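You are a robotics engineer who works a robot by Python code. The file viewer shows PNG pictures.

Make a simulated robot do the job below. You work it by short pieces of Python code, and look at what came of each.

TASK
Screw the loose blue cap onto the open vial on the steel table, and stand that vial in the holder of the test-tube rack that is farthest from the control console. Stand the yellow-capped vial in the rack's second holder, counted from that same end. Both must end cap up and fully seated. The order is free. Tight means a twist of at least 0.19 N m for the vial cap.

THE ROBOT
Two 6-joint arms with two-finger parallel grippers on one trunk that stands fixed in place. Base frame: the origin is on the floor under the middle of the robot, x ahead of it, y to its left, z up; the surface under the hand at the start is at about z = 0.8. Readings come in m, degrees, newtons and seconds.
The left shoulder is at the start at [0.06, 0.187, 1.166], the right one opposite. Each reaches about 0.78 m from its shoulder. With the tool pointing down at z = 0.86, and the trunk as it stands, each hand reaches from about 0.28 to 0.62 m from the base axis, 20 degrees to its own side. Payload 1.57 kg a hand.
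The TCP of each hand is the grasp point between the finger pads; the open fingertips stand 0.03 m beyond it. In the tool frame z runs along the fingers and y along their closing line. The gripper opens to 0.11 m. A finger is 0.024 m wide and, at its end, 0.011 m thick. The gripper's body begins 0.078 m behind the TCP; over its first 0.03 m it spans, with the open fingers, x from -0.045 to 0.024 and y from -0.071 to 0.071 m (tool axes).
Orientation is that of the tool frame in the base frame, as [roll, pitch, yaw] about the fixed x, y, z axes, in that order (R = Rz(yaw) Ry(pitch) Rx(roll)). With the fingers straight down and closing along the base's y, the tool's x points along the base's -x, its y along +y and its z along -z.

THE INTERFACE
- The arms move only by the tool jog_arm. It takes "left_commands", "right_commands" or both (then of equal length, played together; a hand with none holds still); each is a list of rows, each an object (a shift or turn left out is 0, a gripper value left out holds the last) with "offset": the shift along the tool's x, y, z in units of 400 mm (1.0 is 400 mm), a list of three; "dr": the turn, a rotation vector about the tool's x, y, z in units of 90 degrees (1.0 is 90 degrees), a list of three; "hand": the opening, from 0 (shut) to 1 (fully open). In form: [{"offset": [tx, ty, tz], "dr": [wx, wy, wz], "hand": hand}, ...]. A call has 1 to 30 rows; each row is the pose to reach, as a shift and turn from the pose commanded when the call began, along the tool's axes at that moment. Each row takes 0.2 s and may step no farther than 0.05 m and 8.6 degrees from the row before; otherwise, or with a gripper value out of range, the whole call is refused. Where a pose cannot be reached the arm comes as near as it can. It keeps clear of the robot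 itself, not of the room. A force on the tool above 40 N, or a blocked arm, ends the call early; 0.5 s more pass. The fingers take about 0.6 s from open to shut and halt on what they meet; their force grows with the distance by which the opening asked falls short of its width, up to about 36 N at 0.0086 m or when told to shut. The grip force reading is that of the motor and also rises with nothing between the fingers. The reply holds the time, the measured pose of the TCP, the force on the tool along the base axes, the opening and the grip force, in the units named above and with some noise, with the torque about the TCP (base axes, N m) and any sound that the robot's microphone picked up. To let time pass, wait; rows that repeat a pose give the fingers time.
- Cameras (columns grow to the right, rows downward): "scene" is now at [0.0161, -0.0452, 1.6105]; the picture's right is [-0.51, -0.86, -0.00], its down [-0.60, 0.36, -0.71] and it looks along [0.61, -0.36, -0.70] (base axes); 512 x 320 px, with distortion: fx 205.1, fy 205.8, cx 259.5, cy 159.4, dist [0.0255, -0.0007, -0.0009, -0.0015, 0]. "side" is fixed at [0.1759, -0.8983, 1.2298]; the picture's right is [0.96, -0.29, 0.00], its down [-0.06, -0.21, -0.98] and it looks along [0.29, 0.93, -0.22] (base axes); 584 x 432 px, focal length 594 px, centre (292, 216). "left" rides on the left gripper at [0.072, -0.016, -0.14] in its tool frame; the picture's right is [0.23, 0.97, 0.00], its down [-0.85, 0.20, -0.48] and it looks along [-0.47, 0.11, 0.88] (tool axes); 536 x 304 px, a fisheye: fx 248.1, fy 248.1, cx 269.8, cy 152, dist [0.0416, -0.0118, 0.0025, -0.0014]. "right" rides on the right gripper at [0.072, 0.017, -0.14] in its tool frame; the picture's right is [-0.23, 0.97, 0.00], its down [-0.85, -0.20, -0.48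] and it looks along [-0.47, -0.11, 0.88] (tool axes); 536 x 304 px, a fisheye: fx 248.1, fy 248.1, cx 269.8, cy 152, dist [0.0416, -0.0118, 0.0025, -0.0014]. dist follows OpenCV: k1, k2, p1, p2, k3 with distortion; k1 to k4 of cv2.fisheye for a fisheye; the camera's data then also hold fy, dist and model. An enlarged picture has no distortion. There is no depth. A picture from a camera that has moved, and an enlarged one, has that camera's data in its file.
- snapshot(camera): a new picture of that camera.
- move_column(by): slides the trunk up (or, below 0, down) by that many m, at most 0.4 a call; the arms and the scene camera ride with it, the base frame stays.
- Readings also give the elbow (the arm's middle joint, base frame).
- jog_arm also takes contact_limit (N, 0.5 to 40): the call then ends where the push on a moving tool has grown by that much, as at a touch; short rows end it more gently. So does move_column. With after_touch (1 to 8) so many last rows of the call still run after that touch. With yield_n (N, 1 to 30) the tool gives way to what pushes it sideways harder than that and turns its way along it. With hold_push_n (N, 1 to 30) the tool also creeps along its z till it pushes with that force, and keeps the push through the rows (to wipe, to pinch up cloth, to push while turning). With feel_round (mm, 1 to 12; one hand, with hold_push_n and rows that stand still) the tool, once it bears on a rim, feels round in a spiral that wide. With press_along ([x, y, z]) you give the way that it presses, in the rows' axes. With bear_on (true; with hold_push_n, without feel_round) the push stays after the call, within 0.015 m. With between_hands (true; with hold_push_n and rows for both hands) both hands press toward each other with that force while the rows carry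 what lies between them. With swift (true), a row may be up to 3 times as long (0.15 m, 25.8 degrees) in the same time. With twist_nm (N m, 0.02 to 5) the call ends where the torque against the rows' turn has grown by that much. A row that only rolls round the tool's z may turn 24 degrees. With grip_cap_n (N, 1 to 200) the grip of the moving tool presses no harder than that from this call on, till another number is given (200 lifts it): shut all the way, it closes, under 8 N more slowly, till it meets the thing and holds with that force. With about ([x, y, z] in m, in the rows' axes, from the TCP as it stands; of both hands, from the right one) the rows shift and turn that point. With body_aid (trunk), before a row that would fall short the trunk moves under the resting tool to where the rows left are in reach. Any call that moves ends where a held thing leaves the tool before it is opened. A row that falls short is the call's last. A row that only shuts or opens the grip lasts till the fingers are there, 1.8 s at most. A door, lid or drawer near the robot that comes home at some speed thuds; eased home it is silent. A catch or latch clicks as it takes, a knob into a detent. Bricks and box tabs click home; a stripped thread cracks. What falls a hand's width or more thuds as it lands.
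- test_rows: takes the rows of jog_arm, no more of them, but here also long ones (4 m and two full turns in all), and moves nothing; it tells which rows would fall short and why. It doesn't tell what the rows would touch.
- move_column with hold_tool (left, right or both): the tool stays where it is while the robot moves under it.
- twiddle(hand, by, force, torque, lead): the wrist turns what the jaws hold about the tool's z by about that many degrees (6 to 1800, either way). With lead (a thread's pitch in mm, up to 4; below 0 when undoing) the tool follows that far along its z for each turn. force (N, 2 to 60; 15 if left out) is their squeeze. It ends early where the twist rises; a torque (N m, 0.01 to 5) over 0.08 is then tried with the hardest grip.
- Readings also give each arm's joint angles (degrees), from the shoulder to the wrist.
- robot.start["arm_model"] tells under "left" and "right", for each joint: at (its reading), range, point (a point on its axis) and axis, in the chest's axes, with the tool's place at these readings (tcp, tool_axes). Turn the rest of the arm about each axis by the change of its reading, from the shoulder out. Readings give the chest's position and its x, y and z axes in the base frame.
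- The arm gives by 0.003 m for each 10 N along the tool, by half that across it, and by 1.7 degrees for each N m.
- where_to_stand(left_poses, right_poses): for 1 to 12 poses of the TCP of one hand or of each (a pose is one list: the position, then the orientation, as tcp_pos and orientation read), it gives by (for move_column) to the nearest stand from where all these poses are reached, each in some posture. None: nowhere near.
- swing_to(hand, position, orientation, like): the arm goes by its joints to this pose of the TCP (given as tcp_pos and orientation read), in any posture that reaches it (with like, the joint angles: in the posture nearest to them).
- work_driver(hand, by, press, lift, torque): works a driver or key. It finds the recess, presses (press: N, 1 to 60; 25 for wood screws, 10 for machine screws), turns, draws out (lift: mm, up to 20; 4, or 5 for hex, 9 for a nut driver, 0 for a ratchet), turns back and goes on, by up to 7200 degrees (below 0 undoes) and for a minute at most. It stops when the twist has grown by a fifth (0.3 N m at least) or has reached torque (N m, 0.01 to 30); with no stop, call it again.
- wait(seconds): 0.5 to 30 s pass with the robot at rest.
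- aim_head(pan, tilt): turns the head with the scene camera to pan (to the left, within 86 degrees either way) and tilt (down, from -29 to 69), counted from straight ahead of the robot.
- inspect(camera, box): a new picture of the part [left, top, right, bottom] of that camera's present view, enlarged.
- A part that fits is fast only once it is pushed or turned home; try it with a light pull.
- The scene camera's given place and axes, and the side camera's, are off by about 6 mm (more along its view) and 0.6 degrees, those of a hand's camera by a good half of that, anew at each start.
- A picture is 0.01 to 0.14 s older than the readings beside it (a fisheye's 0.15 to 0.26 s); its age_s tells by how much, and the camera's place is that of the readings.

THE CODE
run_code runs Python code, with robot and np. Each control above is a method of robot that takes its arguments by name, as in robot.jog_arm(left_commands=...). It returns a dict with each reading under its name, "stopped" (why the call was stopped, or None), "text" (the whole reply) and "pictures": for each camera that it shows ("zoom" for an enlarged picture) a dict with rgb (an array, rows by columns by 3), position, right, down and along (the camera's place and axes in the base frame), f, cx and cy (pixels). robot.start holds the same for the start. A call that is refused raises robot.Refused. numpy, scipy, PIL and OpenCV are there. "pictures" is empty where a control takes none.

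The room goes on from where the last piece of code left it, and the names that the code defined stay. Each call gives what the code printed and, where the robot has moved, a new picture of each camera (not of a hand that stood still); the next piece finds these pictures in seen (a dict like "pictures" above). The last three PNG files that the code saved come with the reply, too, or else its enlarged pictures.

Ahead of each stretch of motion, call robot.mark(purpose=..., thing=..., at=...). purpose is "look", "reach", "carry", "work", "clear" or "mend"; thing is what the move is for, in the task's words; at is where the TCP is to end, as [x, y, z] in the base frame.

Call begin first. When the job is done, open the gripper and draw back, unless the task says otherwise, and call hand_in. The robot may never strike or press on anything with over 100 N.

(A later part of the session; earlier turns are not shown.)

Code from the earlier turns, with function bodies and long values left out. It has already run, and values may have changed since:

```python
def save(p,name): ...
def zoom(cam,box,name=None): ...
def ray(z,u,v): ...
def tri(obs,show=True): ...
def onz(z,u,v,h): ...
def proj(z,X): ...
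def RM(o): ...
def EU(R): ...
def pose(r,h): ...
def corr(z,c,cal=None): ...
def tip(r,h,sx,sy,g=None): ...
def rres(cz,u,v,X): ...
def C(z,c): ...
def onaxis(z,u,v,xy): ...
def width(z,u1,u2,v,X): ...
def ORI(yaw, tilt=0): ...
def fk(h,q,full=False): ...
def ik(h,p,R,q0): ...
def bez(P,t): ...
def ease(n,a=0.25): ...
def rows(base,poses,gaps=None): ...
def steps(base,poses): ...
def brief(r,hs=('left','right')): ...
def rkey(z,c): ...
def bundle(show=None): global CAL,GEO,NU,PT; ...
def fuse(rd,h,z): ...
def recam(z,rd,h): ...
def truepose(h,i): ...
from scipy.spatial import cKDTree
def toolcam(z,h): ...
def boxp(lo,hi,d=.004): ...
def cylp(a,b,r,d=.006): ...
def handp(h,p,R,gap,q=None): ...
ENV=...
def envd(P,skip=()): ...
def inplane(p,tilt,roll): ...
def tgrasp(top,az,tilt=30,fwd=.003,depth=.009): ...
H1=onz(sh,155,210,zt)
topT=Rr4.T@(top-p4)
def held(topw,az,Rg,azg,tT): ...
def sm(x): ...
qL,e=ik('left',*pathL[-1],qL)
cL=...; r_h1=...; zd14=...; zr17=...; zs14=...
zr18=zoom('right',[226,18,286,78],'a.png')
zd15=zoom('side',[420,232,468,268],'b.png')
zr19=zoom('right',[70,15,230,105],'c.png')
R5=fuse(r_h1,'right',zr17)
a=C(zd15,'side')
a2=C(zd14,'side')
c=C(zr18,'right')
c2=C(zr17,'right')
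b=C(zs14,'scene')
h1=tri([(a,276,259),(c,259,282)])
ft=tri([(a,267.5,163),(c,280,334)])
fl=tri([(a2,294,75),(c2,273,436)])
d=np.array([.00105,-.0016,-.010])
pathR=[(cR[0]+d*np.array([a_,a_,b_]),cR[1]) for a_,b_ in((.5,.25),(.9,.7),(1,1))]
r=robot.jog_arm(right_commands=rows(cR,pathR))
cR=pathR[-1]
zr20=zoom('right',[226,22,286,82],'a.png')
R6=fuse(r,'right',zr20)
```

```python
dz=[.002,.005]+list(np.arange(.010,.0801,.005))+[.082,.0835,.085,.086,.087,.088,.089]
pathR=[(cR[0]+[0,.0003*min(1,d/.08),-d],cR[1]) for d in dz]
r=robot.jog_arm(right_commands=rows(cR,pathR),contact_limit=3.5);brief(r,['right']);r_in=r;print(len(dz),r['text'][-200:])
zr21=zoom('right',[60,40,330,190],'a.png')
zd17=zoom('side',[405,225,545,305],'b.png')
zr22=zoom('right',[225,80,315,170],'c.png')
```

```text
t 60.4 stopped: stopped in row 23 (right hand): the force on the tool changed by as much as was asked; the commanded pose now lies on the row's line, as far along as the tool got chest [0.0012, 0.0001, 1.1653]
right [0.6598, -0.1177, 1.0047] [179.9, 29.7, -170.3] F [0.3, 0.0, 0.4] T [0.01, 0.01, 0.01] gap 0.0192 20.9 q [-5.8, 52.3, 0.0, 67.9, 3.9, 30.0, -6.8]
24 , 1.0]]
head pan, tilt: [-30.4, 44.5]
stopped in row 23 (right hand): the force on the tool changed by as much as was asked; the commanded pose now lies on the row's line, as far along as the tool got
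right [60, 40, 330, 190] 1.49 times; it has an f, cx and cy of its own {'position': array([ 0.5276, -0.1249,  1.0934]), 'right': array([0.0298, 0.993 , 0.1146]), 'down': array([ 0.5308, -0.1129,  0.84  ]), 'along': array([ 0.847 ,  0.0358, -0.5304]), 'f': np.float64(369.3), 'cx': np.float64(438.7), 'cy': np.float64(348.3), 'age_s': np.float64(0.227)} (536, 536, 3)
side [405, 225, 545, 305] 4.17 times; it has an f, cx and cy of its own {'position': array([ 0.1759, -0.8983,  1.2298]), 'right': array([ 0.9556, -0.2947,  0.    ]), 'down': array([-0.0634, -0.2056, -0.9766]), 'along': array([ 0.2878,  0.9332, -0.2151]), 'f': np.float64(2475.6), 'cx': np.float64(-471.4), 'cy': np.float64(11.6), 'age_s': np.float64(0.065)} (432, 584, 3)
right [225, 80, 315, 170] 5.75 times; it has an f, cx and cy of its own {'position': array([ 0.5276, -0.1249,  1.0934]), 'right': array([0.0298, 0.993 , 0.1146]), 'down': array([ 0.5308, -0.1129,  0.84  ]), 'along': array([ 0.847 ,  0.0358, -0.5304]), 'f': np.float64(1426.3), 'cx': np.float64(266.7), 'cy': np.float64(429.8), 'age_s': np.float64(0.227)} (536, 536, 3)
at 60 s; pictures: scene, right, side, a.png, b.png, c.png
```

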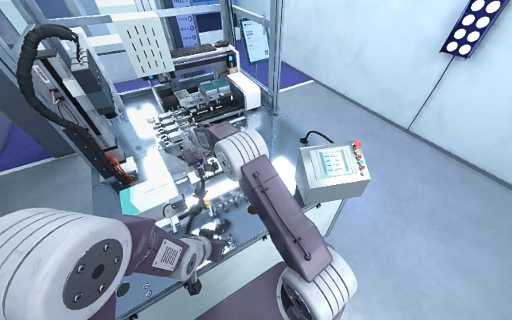

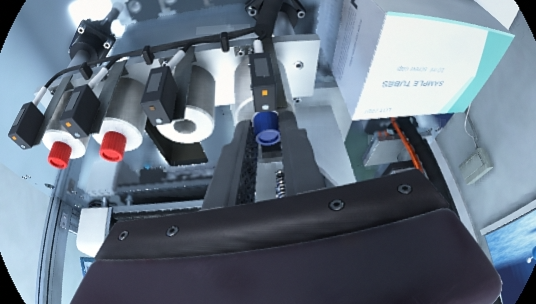

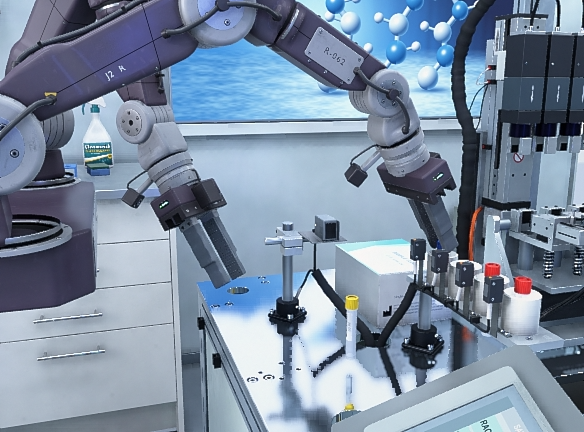

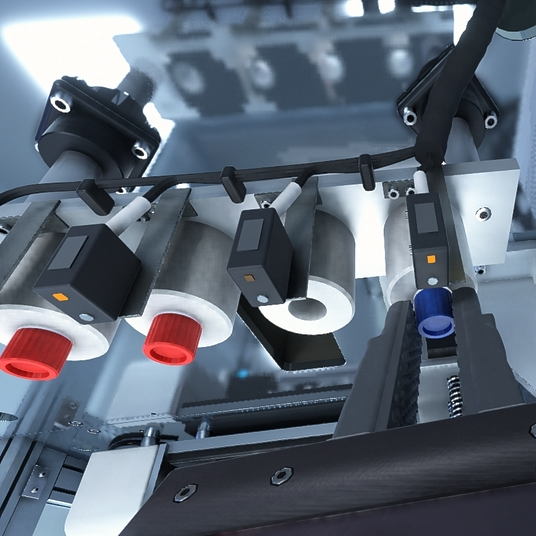

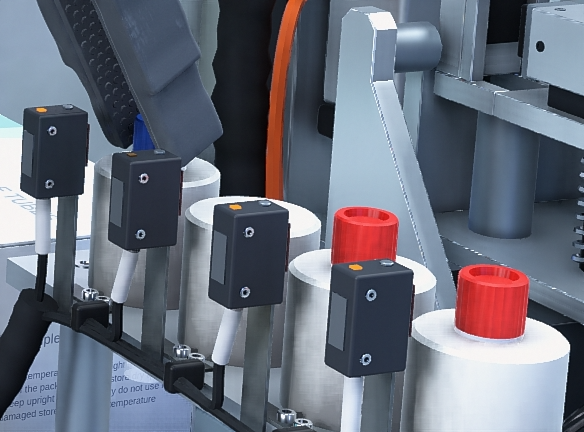

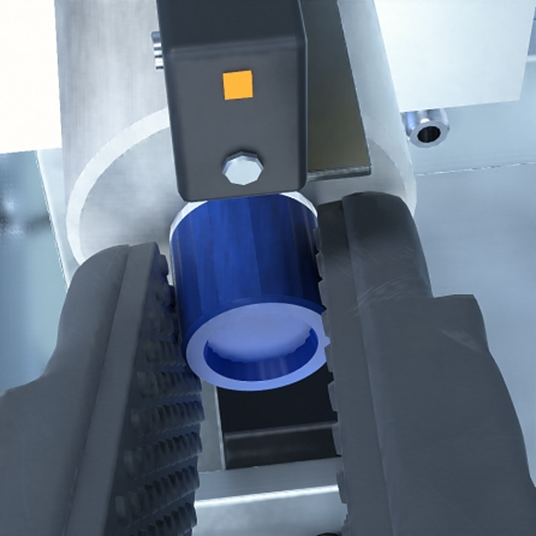

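```python
R7=fuse(r_in,'right',zr22);p7,Rr7=pose(R7,'right');print(p7,EU(Rr7),'cap top',p7+Rr7@topT)
recam(zr21,R7,'right');c=C(zr21,'right');print('hole2',onz(c,309,309,.969),'blue',onaxis(c,436,325,h1),'red',onaxis(c,168,353,PT['red3']))
cR=(p7,Rr7)
ENV['blue']=cylp([.6697,-.116,.97],[.6697,-.116,.988],.01,.002);ENV['cable']=cylp([.612,-.105,.935],[.575,-.055,.8],.012);ENV.pop('vial')
ET={k:cKDTree(v) for k,v in ENV.items()}
Y=np.array([.5298,-.0893,.9005]);gY=tgrasp(Y,50,depth=.008)
tip0=cR[0]+cR[1][:,2]*.03;tip1=gY[0]+gY[1][:,2]*.03+[0,0,.022]
n=18;ss=ease(n,.25);pathR=[]
for s in ss:
    t=bez([tip0,tip0+[-.005,0,.07],[.60,-.125,1.075],tip1+[-.025,-.03,.1],tip1+[-.005,-.006,.04],tip1],s)
    R=ORI(9.7+40.3*sm((s-.05)/.7),29.7+.3*s);pathR.append((t-R[:,2]*.03,R))
print(steps(cR,pathR));q=np.array(r['right_joint angles']);A=cKDTree(handp('left',*cL,.036,qL))
for p in pathR+[gY]:
    q,e=ik('right',*p,q);B=handp('right',*p,.034,q);print(np.round(p[0],3),np.round(q),int(1000*A.query(B)[0].min()),envd(B))
RW=dict(right_commands=rows(cR,[cR]+pathR,[.03]*4+[.034]*(n-3)))
print(robot.test_rows(**RW)['text'])
```

```text
[ 0.66054716 -0.11768941  1.00525696] [ 179.78385356   29.75923358 -170.36200367] cap top [ 0.67345678 -0.11579794  0.98624077]
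hole2 [ 0.67110544 -0.1769699   0.969     ] blue [ 0.66970635 -0.11606768  0.98813883] red [ 0.6702518  -0.23953299  0.98692181]
(np.float64(0.019802716535928327), np.float64(6.341157964006656))
[ 0.66  -0.118  1.008] [-6. 53. -0. 66.  4. 32. -6.] 105 {'sens': 10, 'rackplate': 41, 'blue': 7}
[ 0.659 -0.118  1.016] [-6. 52. -0. 66.  4. 32. -6.] 105 {'sens': 13, 'rackplate': 49, 'blue': 6}
[ 0.655 -0.118  1.029] [-6. 50. -0. 67.  4. 33. -6.] 107 {'sens': 15, 'blue': 12}
[ 0.647 -0.119  1.043] [-6. 47. -0. 70.  5. 34. -9.] 109 {'sens': 17, 'blue': 26}
[ 0.633 -0.121  1.056] [ -5.  43.  -0.  74.   9.  34. -17.] 115 {'sens': 27, 'blue': 43}
[ 0.615 -0.123  1.063] [ -3.  39.  -0.  80.  15.  33. -27.] 119 {'sens': 34}
[ 0.596 -0.124  1.064] [ -1.  36.  -0.  85.  22.  33. -40.] 122 {'sens': 38}
[ 0.577 -0.124  1.06 ] [  0.  34.  -0.  90.  29.  33. -53.] 125 {'sens': 40}
[ 0.559 -0.124  1.051] [  2.  33.  -0.  94.  35.  34. -66.] 129 {'sens': 38}
[ 0.544 -0.122  1.039] [  3.  33.  -0.  97.  40.  34. -76.] 131 {'sens': 38}
[ 0.532 -0.119  1.023] [  3.  34.  -0. 100.  44.  34. -85.] 123 {'sens': 43}
[ 0.524 -0.114  1.006] [  3.  35.  -0. 102.  48.  32. -92.] 114 {}
[ 0.52  -0.11   0.988] [  2.  37.  -0. 104.  53.  30. -97.] 107 {'reader': 47}
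[ 0.519 -0.105  0.97 ] [   2.   40.   -0.  105.   57.   28. -101.] 102 {'reader': 46, 'yellow': 37, 'rackplate': 45, 'cable': 45}
[ 0.52  -0.102  0.956] [   1.   42.   -0.  105.   61.   27. -105.] 97 {'reader': 45, 'yellow': 24, 'rackplate': 42, 'cable': 40}
[ 0.521 -0.1    0.947] [   1.   43.   -0.  104.   63.   26. -107.] 92 {'reader': 45, 'yellow': 15, 'rackplate': 41, 'cable': 37}
[ 0.522 -0.099  0.942] [   1.   44.   -0.  104.   64.   25. -108.] 89 {'reader': 42, 'yellow': 11, 'rackplate': 40, 'cable': 35}
[ 0.522 -0.098  0.94 ] [   1.   44.   -0.  104.   64.   25. -108.] 88 {'reader': 41, 'yellow': 10, 'rackplate': 40, 'cable': 34}
[ 0.522 -0.098  0.918] [   1.   48.   -0.  104.   70.   24. -115.] 78 {'reader': 33, 'yellow': 6, 'sens': 43, 'rackplate': 41, 'cable': 29}
every row is in reach
at 60 s; pictures: scene, side
```

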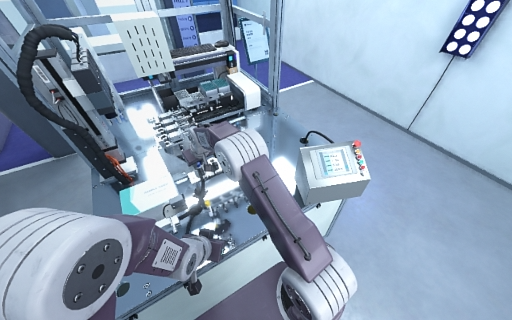

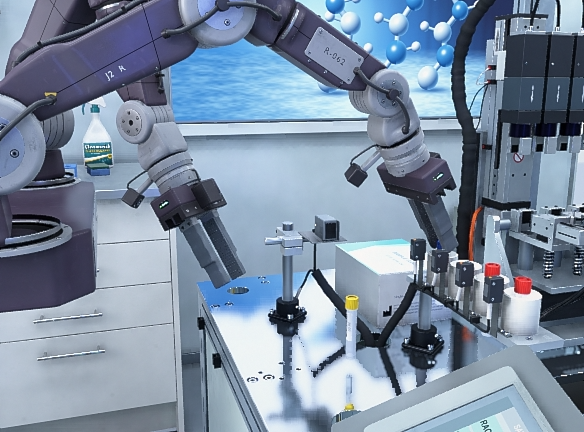

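```python
cR=(np.array([.659,-.118,1.005]),Rr7)
tip0=cR[0]+cR[1][:,2]*.03;pathR=[]
for s in ss:
    t=bez([tip0,tip0+[-.005,0,.07],[.60,-.125,1.075],tip1+[-.025,-.03,.1],tip1+[-.005,-.006,.04],tip1],s)
    R=ORI(9.7+40.3*sm((s-.05)/.7),29.7+.3*s);pathR.append((t-R[:,2]*.03,R))
robot.mark(purpose='clear',thing='blue-capped vial',at=cR[0].tolist())
r=robot.jog_arm(right_commands=[{'hand':.034/.11}]);brief(r,['right'])
robot.mark(purpose='reach',thing='yellow-capped vial',at=gY[0].tolist())
r=robot.jog_arm(right_commands=rows(cR,pathR));brief(r,['right']);r_y=r;cR=pathR[-1];print(cR[0])
zr23=zoom('right',[205,20,325,160],'a.png')
zd18=zoom('side',[315,265,395,365],'b.png')
zs18=zoom('scene',[180,138,260,188],'c.png')
R8=fuse(r_y,'right',zr23);recam(zr23,R8,'right');
```

```text
t 61.0 stopped: None chest [0.0014, 0.0001, 1.1653]
right [0.6599, -0.1173, 1.0046] [-179.7, 30.2, -170.1] F [-0.4, -0.5, -0.4] T [0.03, 0.01, 0.0] gap 0.0342 0.1 q [-6.0, 52.0, 0.0, 68.6, 3.4, 29.2, -6.4]
t 64.9 stopped: None chest [0.0012, -0.0001, 1.1653]
right [0.5228, -0.0994, 0.9406] [-179.7, 30.3, -130.2] F [0.7, 0.3, -0.5] T [0.01, 0.0, 0.02] gap 0.0342 0.1 q [0.4, 44.0, 0.0, 105.0, 66.6, 24.6, -110.4]
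[ 0.52208655 -0.09849253  0.94048076]
right [205, 20, 325, 160] 3.44 times; it has an f, cx and cy of its own {'position': array([ 0.4237, -0.1891,  1.0264]), 'right': array([-0.6139,  0.7818,  0.1095]), 'down': array([0.4718, 0.2522, 0.8448]), 'along': array([ 0.6329,  0.5702, -0.5237]), 'f': np.float64(853.9), 'cx': np.float64(286.8), 'cy': np.float64(507.8), 'age_s': np.float64(0.229)} (536, 536, 3)
side [315, 265, 395, 365] 4.32 times; it has an f, cx and cy of its own {'position': array([ 0.1759, -0.8983,  1.2298]), 'right': array([ 0.9556, -0.2947,  0.    ]), 'down': array([-0.0634, -0.2056, -0.9766]), 'along': array([ 0.2878,  0.9332, -0.2151]), 'f': np.float64(2563.7), 'cx': np.float64(19.8), 'cy': np.float64(-211.7), 'age_s': np.float64(0.1)} (432, 584, 3)
scene [180, 138, 260, 188] 6.42 times; it has an f, cx and cy of its own {'position': array([ 0.0162, -0.0445,  1.6105]), 'right': array([-5.068e-01, -8.621e-01,  2.000e-04]), 'down': array([-0.6049,  0.3555, -0.7125]), 'along': array([ 0.6142, -0.3612, -0.7016]), 'f': np.float64(1317.3), 'cx': np.float64(508.4), 'cy': np.float64(136.9), 'age_s': np.float64(0.037)} (320, 512, 3)
at 65 s; pictures: scene, right, side, a.png, b.png, c.png
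```

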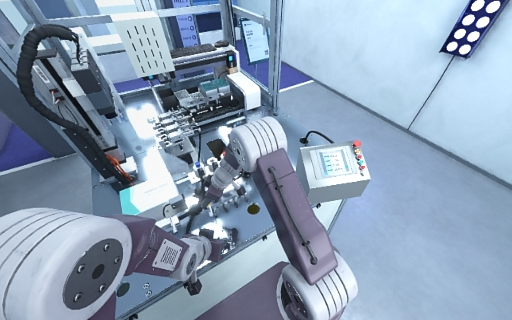

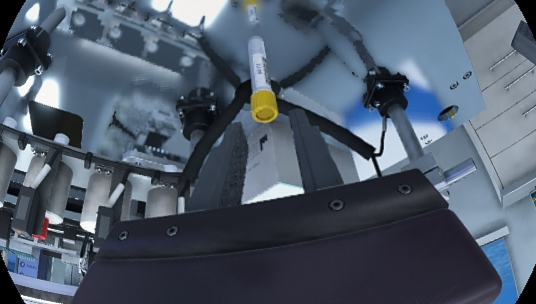

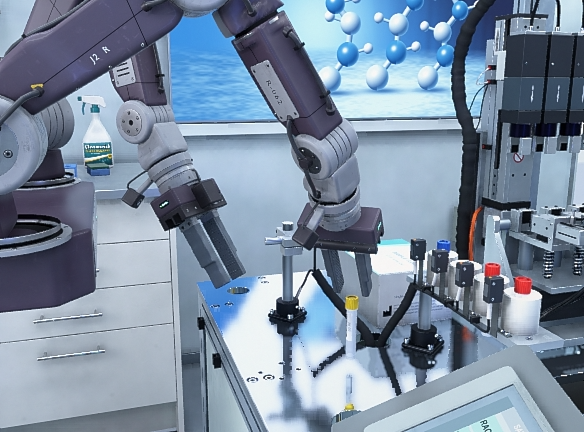

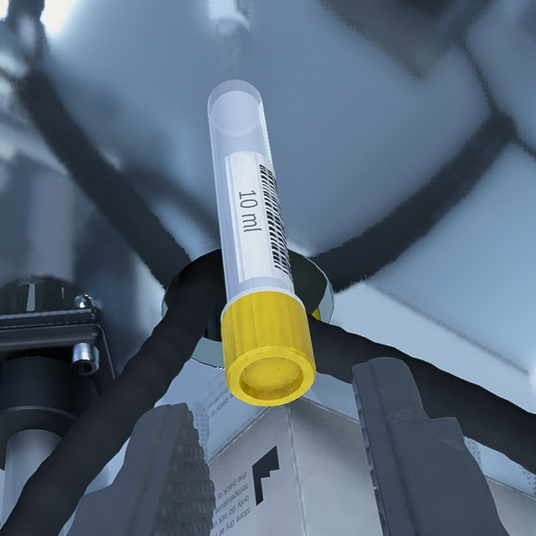

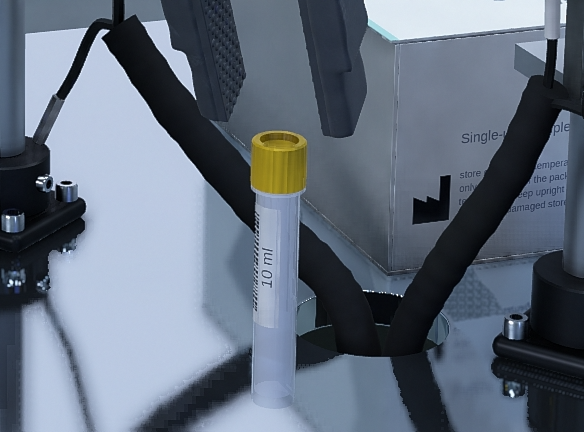

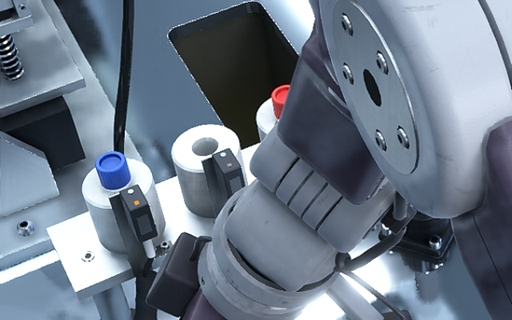

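```python
p8,Rr8=pose(R8,'right');c=C(zr23,'right');a=C(zd18,'side')
yt=onz(c,271,376,.9007);yb=onz(c,235,101,.8);print(yt,yb,tri([(c,271,376),(a,279.5,139)]))
print('in tool',Rr8.T@(yt-p8),Rr8.T@(yb-p8),p8,EU(Rr8))
print([(sx,sy,np.round(proj(a,tip(R8,'right',sx,sy)),0).tolist()) for sy in(1,-1) for sx in (1,-1)])
print('blue top',onaxis(C(zs18,'scene'),111,162,H1))
```

```text
[ 0.5288 -0.0914  0.9029] [array([-0.2,  0. , -0.1]), array([ 0.2, -0. ,  0.1])]
[ 0.5303761  -0.08977073  0.9007    ] [ 0.52970744 -0.09009713  0.8       ] [ 0.5287843  -0.09140436  0.90287258]
in tool [ 9.92656047e-03 -3.39238960e-05  4.01055852e-02] [0.06126352 0.00057639 0.12673807] [ 0.52271349 -0.09853118  0.94034259] [-179.79402278   30.262096   -130.29878727]
[(1, 1, [230.0, 123.0]), (-1, 1, [249.0, 73.0]), (1, -1, [322.0, 136.0]), (-1, -1, [339.0, 85.0])]
blue top [ 0.66952707 -0.11573429  0.98812803]
at 65 s; pictures: none, as the robot has not moved
```

```python
pathR=[(cR[0]+np.array([-.0004,-.0004,-.0222])*s,cR[1]) for s in ease(5,.3)];pathR+=[pathR[-1]]
r=robot.jog_arm(right_commands=rows(cR,pathR,[.034,.034,.031,.028,.028,0]),grip_cap_n=22);brief(r,['right']);r_yg=r;cR=pathR[-1]
zr24=zoom('right',[205,30,335,170],'a.png')
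zd19=zoom('side',[315,265,395,365],'b.png')
R9=fuse(r_yg,'right',zr24);recam(zr24,R9,'right');
```

```text
t 67.3 stopped: None chest [0.0011, 0.0, 1.1653]
right [0.5214, -0.0994, 0.9164] [-179.6, 30.2, -129.9] F [0.1, 0.2, -0.2] T [0.02, 0.01, 0.02] gap 0.0194 20.8 q [0.4, 47.6, 0.0, 104.6, 73.3, 23.4, -118.1]
right [205, 30, 335, 170] 3.50 times; it has an f, cx and cy of its own {'position': array([ 0.4243, -0.1886,  1.0023]), 'right': array([-0.6166,  0.7799,  0.1073]), 'down': array([0.4708, 0.2561, 0.8443]), 'along': array([ 0.631 ,  0.5711, -0.5251]), 'f': np.float64(869.4), 'cx': np.float64(266.9), 'cy': np.float64(471.2), 'age_s': np.float64(0.214)} (536, 536, 3)
side [315, 265, 395, 365] 4.32 times; it has an f, cx and cy of its own {'position': array([ 0.1759, -0.8983,  1.2298]), 'right': array([ 0.9556, -0.2947,  0.    ]), 'down': array([-0.0634, -0.2056, -0.9766]), 'along': array([ 0.2878,  0.9332, -0.2151]), 'f': np.float64(2563.7), 'cx': np.float64(19.8), 'cy': np.float64(-211.7), 'age_s': np.float64(0.052)} (432, 584, 3)
at 67 s; pictures: scene, right, side, a.png, b.png
```

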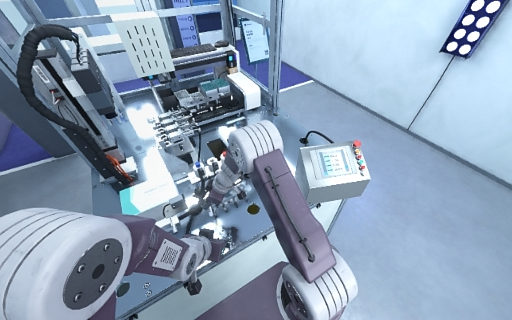

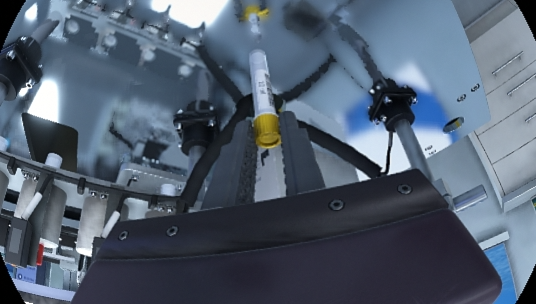

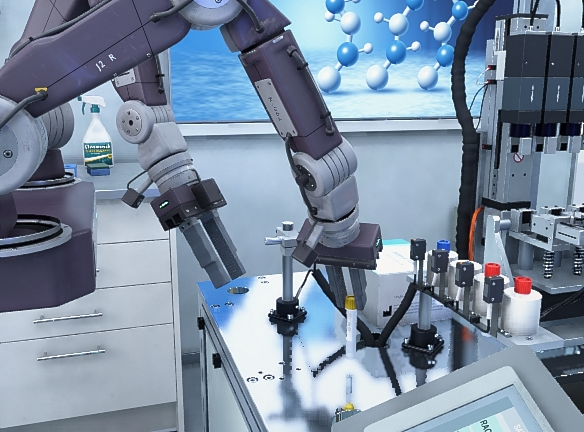

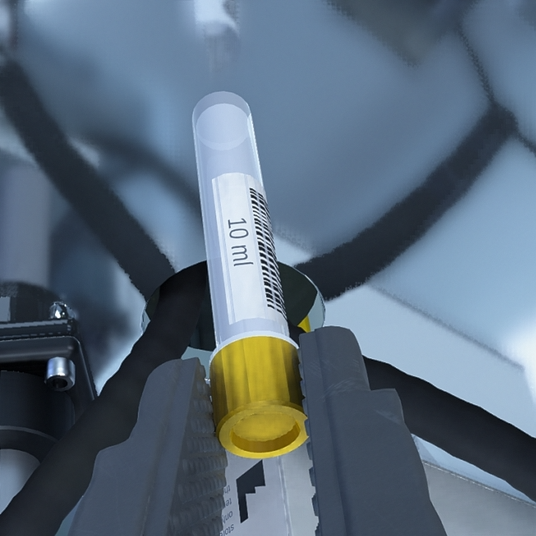

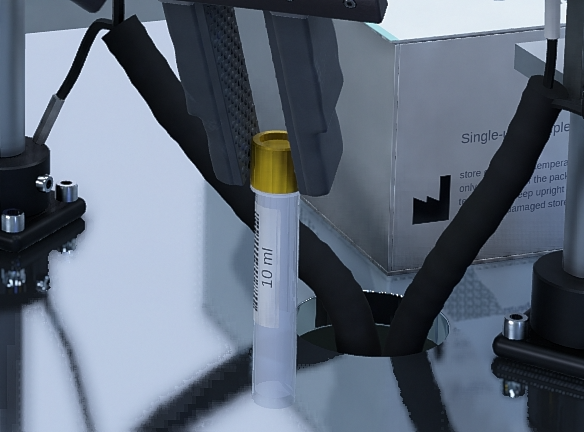

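```python
p9,Rr9=pose(R9,'right');cR=(p9,Rr9);top=np.array([.5298,-.0894,.9007]);topY=Rr9.T@(top-p9);print(topY,'low corner under top',top[2]-tip(R9,'right',1,1)[2])
ENV.pop('yellow');ET={k:cKDTree(v) for k,v in ENV.items()}
H2=np.array([.6699,-.1784,.969]);hv=H2+[0,0,.1005+.0115]
n=20;ss=ease(n,.25)
TP=[bez([top,top+[0,0,.12],top+[-.005,-.03,.25],hv+[-.03,.005,.075],hv+[0,0,.07],hv],s) for s in ss]
pathR=[held(t,50-45*sm((s-.15)/.7),Rr9,50,topY) for t,s in zip(TP,ss)]
print(steps(cR,pathR));q=np.array(r['right_joint angles']);worst=99
for b,t in zip(pathR,TP):
    q,e=ik('right',*b,q);B=np.concatenate([handp('right',*b,.02,q),cylp(t,t-[0,0,.1],.008,.003)]);d=envd(B);print(np.round(t,3),np.round(q),d)
    worst=min([worst]+[v for k,v in d.items() if k!='table'])
seat=held(H2+[0,0,.0185],5,Rr9,50,topY);print('seated',envd(handp('right',*seat,.032)))
RW=dict(right_commands=rows(cR,pathR));t=robot.test_rows(**RW)['text'];print(t,worst)
if t.startswith('every') and worst>=15:
    robot.mark(purpose='carry',thing='yellow-capped vial to the second holder',at=seat[0].tolist())
    r=robot.jog_arm(**RW);brief(r,['right']);r_h2=r;cR=pathR[-1];print(cR[0])
    zd20=zoom('side',[420,182,520,282],'a.png')
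    zr25=zoom('right',[226,18,286,78],'b.png')
    zd21=zoom('side',[442,242,490,278],'c.png')
    R10=fuse(r_h2,'right',zr25);recam(zr25,R10,'right')
```

```text
[-0.00235357 -0.0001073   0.01916192] low corner under top 0.016628889865875518
(np.float64(0.03531468214200584), np.float64(6.350826044703594))
[ 0.53  -0.089  0.905] [   0.   47.    0.  104.   71.   24. -116.] {'reader': 32, 'sens': 44, 'rackplate': 46, 'cable': 34, 'table': 4}
[ 0.53  -0.09   0.917] [   1.   45.    0.  104.   68.   25. -112.] {'reader': 36, 'sens': 49, 'rackplate': 45, 'cable': 37, 'table': 16}
[ 0.53  -0.09   0.937] [   1.   42.    0.  104.   62.   26. -106.] {'reader': 47, 'rackplate': 45, 'cable': 39, 'table': 36}
[ 0.531 -0.093  0.964] [  1.  38.   0. 104.  55.  28. -98.] {'reader': 44, 'cable': 43}
[ 0.533 -0.097  0.998] [  2.  34.   0. 102.  47.  32. -89.] {'reader': 48, 'cable': 47}
[ 0.538 -0.104  1.032] [  2.  31.   0.  99.  40.  36. -81.] {}
[ 0.547 -0.113  1.062] [  3.  28.   0.  96.  35.  40. -71.] {}
[ 0.559 -0.122  1.087] [  3.  27.   0.  92.  30.  42. -62.] {'sens': 46}
[ 0.573 -0.132  1.107] [  2.  27.   0.  87.  25.  43. -51.] {'sens': 34}
[ 0.589 -0.142  1.122] [  2.  28.   0.  83.  20.  45. -41.] {'sens': 33}
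[ 0.606 -0.151  1.132] [  1.  30.   0.  77.  15.  46. -30.] {'sens': 37}
[ 0.622 -0.159  1.136] [  1.  32.   0.  72.  10.  47. -21.] {'sens': 39}
[ 0.637 -0.166  1.136] [  0.  35.   0.  66.   7.  49. -13.] {'sens': 39}
[ 0.65  -0.172  1.132] [-0. 38.  0. 62.  4. 50. -8.] {'sens': 35}
[ 0.66  -0.175  1.123] [-0. 41.  0. 59.  3. 50. -6.] {'sens': 28}
[ 0.666 -0.177  1.111] [-0. 43.  0. 58.  3. 49. -6.] {'sens': 23, 'blue': 49}
[ 0.669 -0.178  1.1  ] [ 0. 44.  0. 59.  3. 47. -6.] {'sens': 20, 'red': 46, 'blue': 45}
[ 0.67  -0.178  1.09 ] [ 0. 45.  0. 60.  3. 46. -7.] {'sens': 21, 'red': 44, 'blue': 44}
[ 0.67  -0.178  1.083] [ 0. 45.  0. 61.  3. 44. -7.] {'sens': 21, 'red': 44, 'rackplate': 48, 'blue': 44}
[ 0.67  -0.178  1.081] [ 0. 45.  0. 61.  3. 44. -7.] {'sens': 21, 'red': 44, 'rackplate': 46, 'blue': 44}
seated {'sens': 7, 'red': 25, 'rackplate': 35, 'blue': 25}
every row is in reach 20
t 71.7 stopped: None chest [0.0013, 0.0, 1.1653]
right [0.6561, -0.1801, 1.0975] [-179.7, 30.0, -175.2] F [-0.5, 0.5, -0.1] T [0.01, 0.01, -0.01] gap 0.0194 20.6 q [0.0, 44.3, 0.0, 61.9, 2.9, 43.7, -6.4]
[ 0.65826428 -0.17920027  1.09638505]
side [420, 182, 520, 282] 4.32 times; it has an f, cx and cy of its own {'position': array([ 0.1759, -0.8983,  1.2298]), 'right': array([ 0.9556, -0.2947,  0.    ]), 'down': array([-0.0634, -0.2056, -0.9766]), 'along': array([ 0.2878,  0.9332, -0.2151]), 'f': np.float64(2563.7), 'cx': np.float64(-477.0), 'cy': np.float64(146.9), 'age_s': np.float64(0.038)} (432, 584, 3)
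right [226, 18, 286, 78] 7.42 times; it has an f, cx and cy of its own {'position': array([ 0.5252, -0.174 ,  1.184 ]), 'right': array([0.1152, 0.9873, 0.1086]), 'down': array([ 0.5148, -0.1528,  0.8435]), 'along': array([ 0.8495, -0.0413, -0.526 ]), 'f': np.float64(1839.8), 'cx': np.float64(381.3), 'cy': np.float64(1099.8), 'age_s': np.float64(0.233)} (536, 536, 3)
side [442, 242, 490, 278] 12.00 times; it has an f, cx and cy of its own {'position': array([ 0.1759, -0.8983,  1.2298]), 'right': array([ 0.9556, -0.2947,  0.    ]), 'down': array([-0.0634, -0.2056, -0.9766]), 'along': array([ 0.2878,  0.9332, -0.2151]), 'f': np.float64(7121.5), 'cx': np.float64(-1796.0), 'cy': np.float64(-312.0), 'age_s': np.float64(0.038)} (432, 584, 3)
at 72 s; pictures: scene, right, side, a.png, b.png, c.png
```

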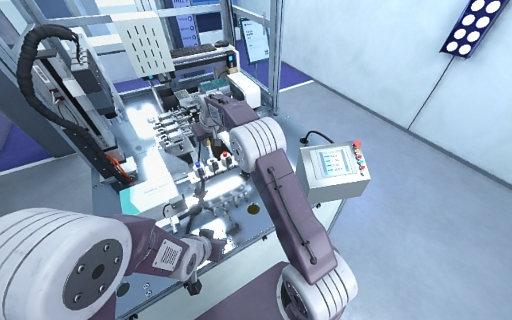

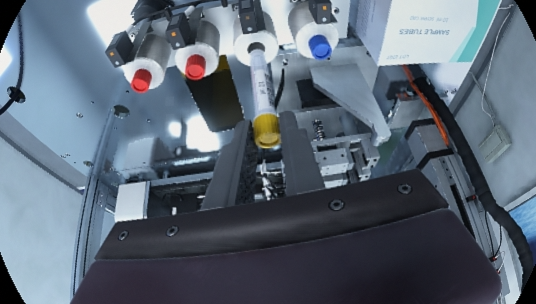

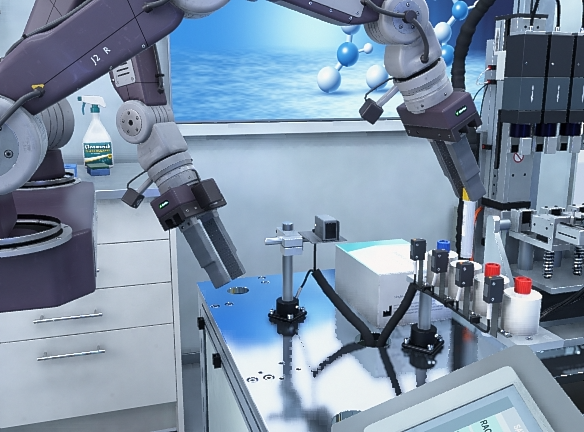

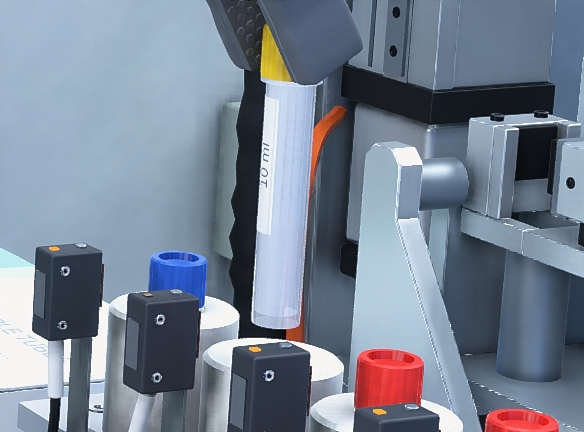

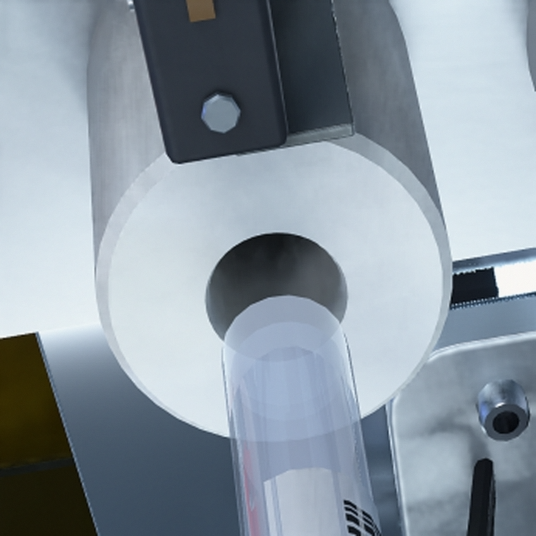

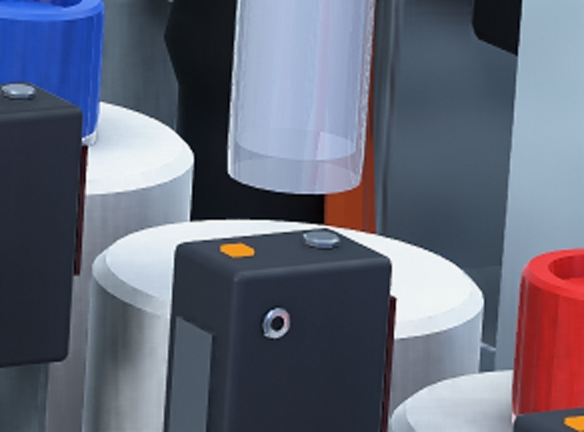

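```python
a=C(zd21,'side');a2=C(zd20,'side');c=C(zr25,'right')
h2=tri([(a,288.5,273),(c,277,297.5)]);ft=tri([(a,294.5,175),(c,285,351)])
print((ft-h2)*1000,'flange',onaxis(a2,291,79,ft))
p,R=pose(R10,'right');print('top',p+R@topY,'axis',R@Rr9.T@[0,0,1])
print('blue',onaxis(a2,179,258,h1),'red',onaxis(a2,389.5,357,PT['red3']))
```

```text
[ 0.6701 -0.1789  0.9693] [array([-0.3,  0.1, -0.2]), array([ 0.3, -0.1,  0.2])]
[ 0.6696 -0.1789  0.9816] [array([ 0., -0.,  0.]), array([-0.,  0., -0.])]
[-0.50177334  0.01845382 12.28759637] flange [ 0.66913138 -0.17860295  1.06524122]
top [ 0.66938974 -0.17879176  1.08191715] axis [ 0.00229046 -0.00131559  0.99999651]
blue [ 0.6702694  -0.11643221  0.98777068] red [ 0.66922606 -0.24124146  0.98799787]
at 72 s; pictures: none, as the robot has not moved
```

```python
dz=[.003,.007,.011,.015]+list(np.arange(.020,.0901,.005))+[.092,.0935,.095,.096,.097,.098,.099]
pathR=[(cR[0]+[.0005*min(1,d/.007),0,-d],cR[1]) for d in dz]
r=robot.jog_arm(right_commands=rows(cR,pathR),contact_limit=3.5);brief(r,['right']);r_in2=r;print(len(dz),r['text'][-200:])
zd22=zoom('side',[405,225,545,305],'b.png')
zr26=zoom('right',[160,60,380,190],'c.png')
R11=fuse(r_in2,'right',zr26);recam(zr26,R11,'right');p,R=pose(R11,'right');print('cap top',p+R@topY)
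```

```text
t 77.4 stopped: stopped in row 26 (right hand): the force on the tool changed by as much as was asked; the commanded pose now lies on the row's line, as far along as the tool got chest [0.0012, 0.0, 1.1653]
right [0.658, -0.1789, 1.0022] [-179.7, 30.0, -175.2] F [-1.3, 0.3, 0.5] T [0.01, 0.02, 0.02] gap 0.0194 21.0 q [0.1, 51.4, 0.0, 70.5, 4.4, 28.1, -8.2]
26 , 1.0]]
head pan, tilt: [-30.4, 44.5]
stopped in row 26 (right hand): the force on the tool changed by as much as was asked; the commanded pose now lies on the row's line, as far along as the tool got
side [405, 225, 545, 305] 4.17 times; it has an f, cx and cy of its own {'position': array([ 0.1759, -0.8983,  1.2298]), 'right': array([ 0.9556, -0.2947,  0.    ]), 'down': array([-0.0634, -0.2056, -0.9766]), 'along': array([ 0.2878,  0.9332, -0.2151]), 'f': np.float64(2475.6), 'cx': np.float64(-471.4), 'cy': np.float64(11.6), 'age_s': np.float64(0.064)} (432, 584, 3)
right [160, 60, 380, 190] 2.19 times; it has an f, cx and cy of its own {'position': array([ 0.5263, -0.1737,  1.0883]), 'right': array([0.1168, 0.9872, 0.1081]), 'down': array([ 0.5139, -0.1533,  0.844 ]), 'along': array([ 0.8498, -0.0431, -0.5253]), 'f': np.float64(544.0), 'cx': np.float64(267.2), 'cy': np.float64(335.4), 'age_s': np.float64(0.226)} (536, 536, 3)
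cap top [ 0.67091082 -0.1781271   0.98644796]
at 77 s; pictures: scene, right, side, b.png, c.png
```

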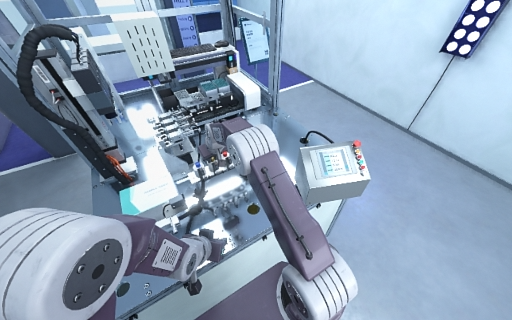

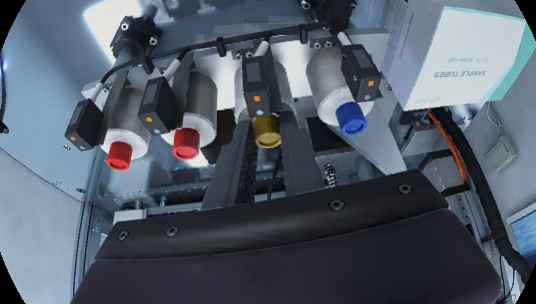

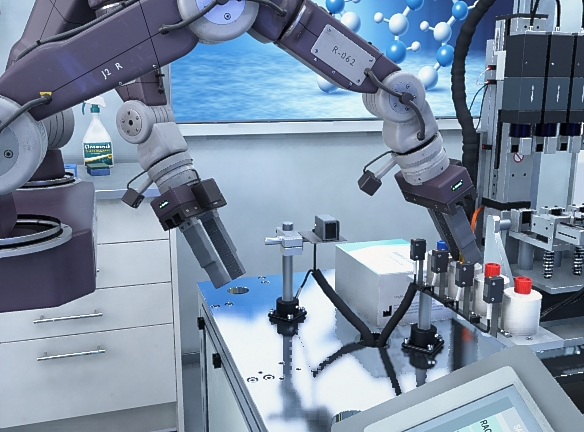

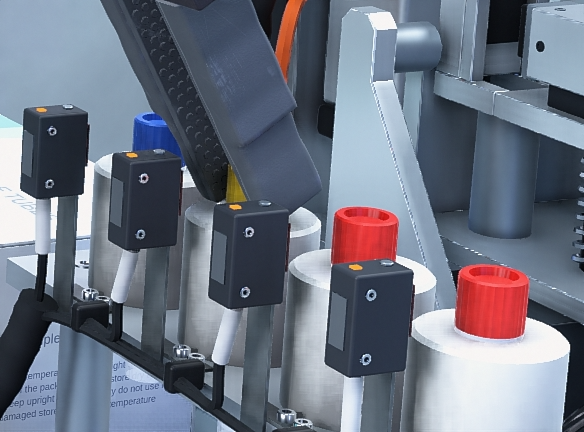

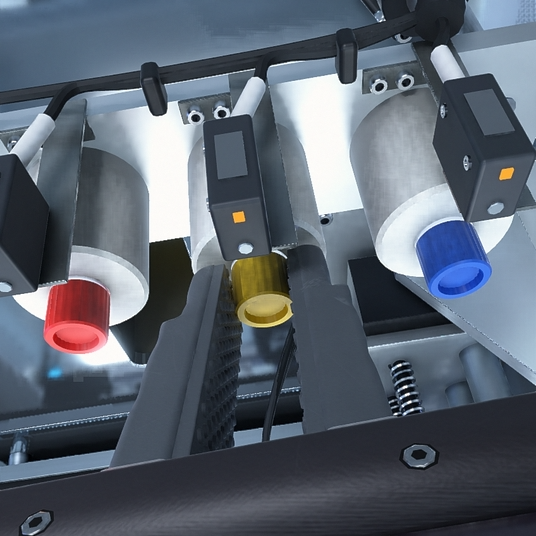

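```python
cR=pose(R11,'right');end=np.array([.575,-.20,1.135])
ss=ease(10,.3);pathR=[(bez([cR[0],cR[0]+[-.003,0,.06],cR[0]+[-.02,0,.11],end],s),cR[1]) for s in ss]
gaps=[.034]*5+[.05,.07,.09,.11,.11,.11]
print([envd(handp('right',*p,g)) for p,g in zip([cR]+pathR,gaps)][:7])
robot.mark(purpose='clear',thing='yellow-capped vial',at=end.tolist())
r=robot.jog_arm(right_commands=rows(cR,[cR]+pathR,gaps));brief(r)
zd23=zoom('side',[405,225,545,305],'a.png')
zs23=zoom('scene',[180,138,260,188],'b.png')
zs24=zoom('scene',[300,135,375,185],'c.png')
```

```text
[{'sens': 8, 'red': 24, 'rackplate': 34, 'blue': 23}, {'sens': 10, 'red': 24, 'rackplate': 39, 'blue': 23}, {'sens': 15, 'red': 24, 'blue': 24}, {'sens': 22, 'red': 31, 'blue': 32}, {'sens': 35, 'red': 49}, {}, {}]
t 80.2 stopped: None chest [0.0013, -0.0011, 1.1656]
left [0.3317, -0.0566, 0.9651] [-179.6, 32.0, 137.9] F [-0.1, 0.3, -0.6] T [-0.01, -0.03, 0.0] gap 0.0356 0.0 q [-41.3, 25.0, 0.0, 143.1, -2.6, -20.1, 1.7]
right [0.5732, -0.2005, 1.1361] [-179.8, 30.4, -175.1] F [0.3, 0.1, -0.3] T [-0.03, 0.0, -0.01] gap 0.1101 0.0 q [3.3, 23.8, 0.0, 89.5, 6.4, 36.6, -12.2]
side [405, 225, 545, 305] 4.17 times; it has an f, cx and cy of its own {'position': array([ 0.1759, -0.8983,  1.2298]), 'right': array([ 0.9556, -0.2947,  0.    ]), 'down': array([-0.0634, -0.2056, -0.9766]), 'along': array([ 0.2878,  0.9332, -0.2151]), 'f': np.float64(2475.6), 'cx': np.float64(-471.4), 'cy': np.float64(11.6), 'age_s': np.float64(0.066)} (432, 584, 3)
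scene [180, 138, 260, 188] 6.42 times; it has an f, cx and cy of its own {'position': array([ 0.0157, -0.0446,  1.6105]), 'right': array([-5.068e-01, -8.621e-01, -1.000e-04]), 'down': array([-0.6047,  0.3555, -0.7127]), 'along': array([ 0.6144, -0.3611, -0.7015]), 'f': np.float64(1317.3), 'cx': np.float64(508.4), 'cy': np.float64(136.9), 'age_s': np.float64(0.036)} (320, 512, 3)
scene [300, 135, 375, 185] 6.43 times; it has an f, cx and cy of its own {'position': array([ 0.0157, -0.0446,  1.6105]), 'right': array([-5.068e-01, -8.621e-01, -1.000e-04]), 'down': array([-0.6047,  0.3555, -0.7127]), 'along': array([ 0.6144, -0.3611, -0.7015]), 'f': np.float64(1319.4), 'cx': np.float64(-243.8), 'cy': np.float64(156.1), 'age_s': np.float64(0.036)} (320, 512, 3)
at 80 s; pictures: scene, right, side, a.png, b.png, c.png
```

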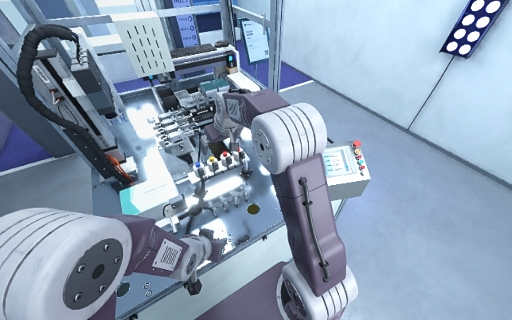

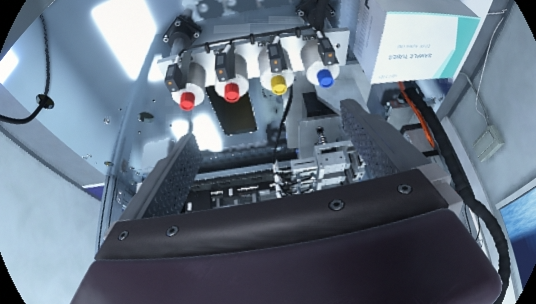

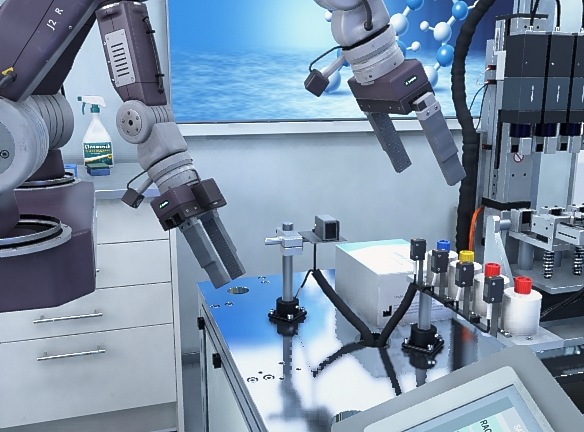

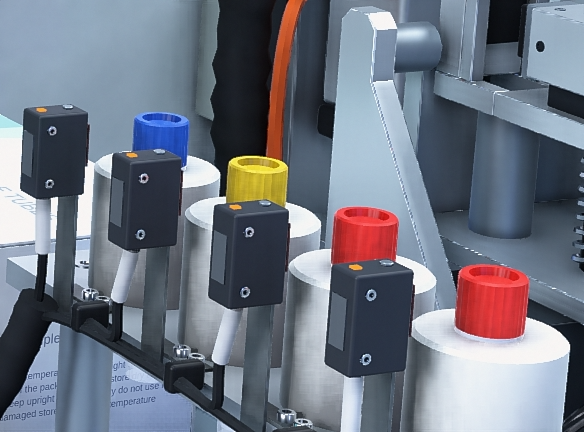

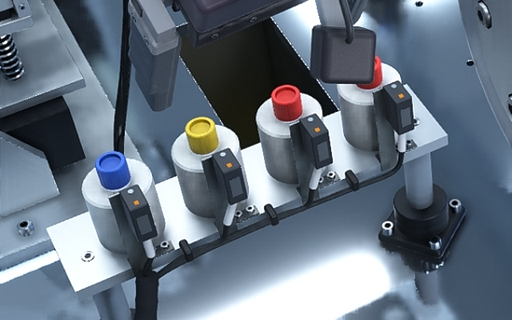

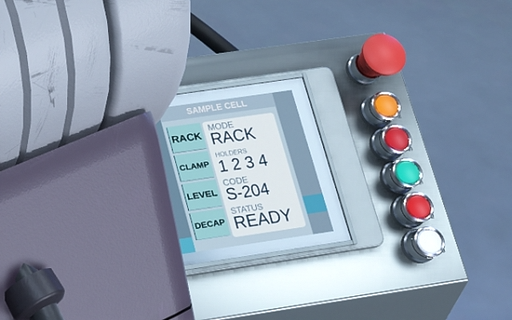

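```python
a=C(zd23,'side');b=C(zs23,'scene')
for n_,u,v in [('blue',(161,119),(111,162)),('yellow',(257,163),(201,127)),('red3',(366,214),(286,95))]:
    print(n_,np.round(tri([(a,*u),(b,*v)],False),4))
print('red4',np.round(onaxis(a,493.5,273,PT['red4']),4))
```

```text
blue [ 0.6701 -0.1159  0.9875]
yellow [ 0.6698 -0.1787  0.9879]
red3 [ 0.6695 -0.2409  0.9877]
red4 [ 0.6696 -0.3038  0.9882]
at 80 s; pictures: none, as the robot has not moved
```

Request:
hand_in()

```text
Handed in.
```

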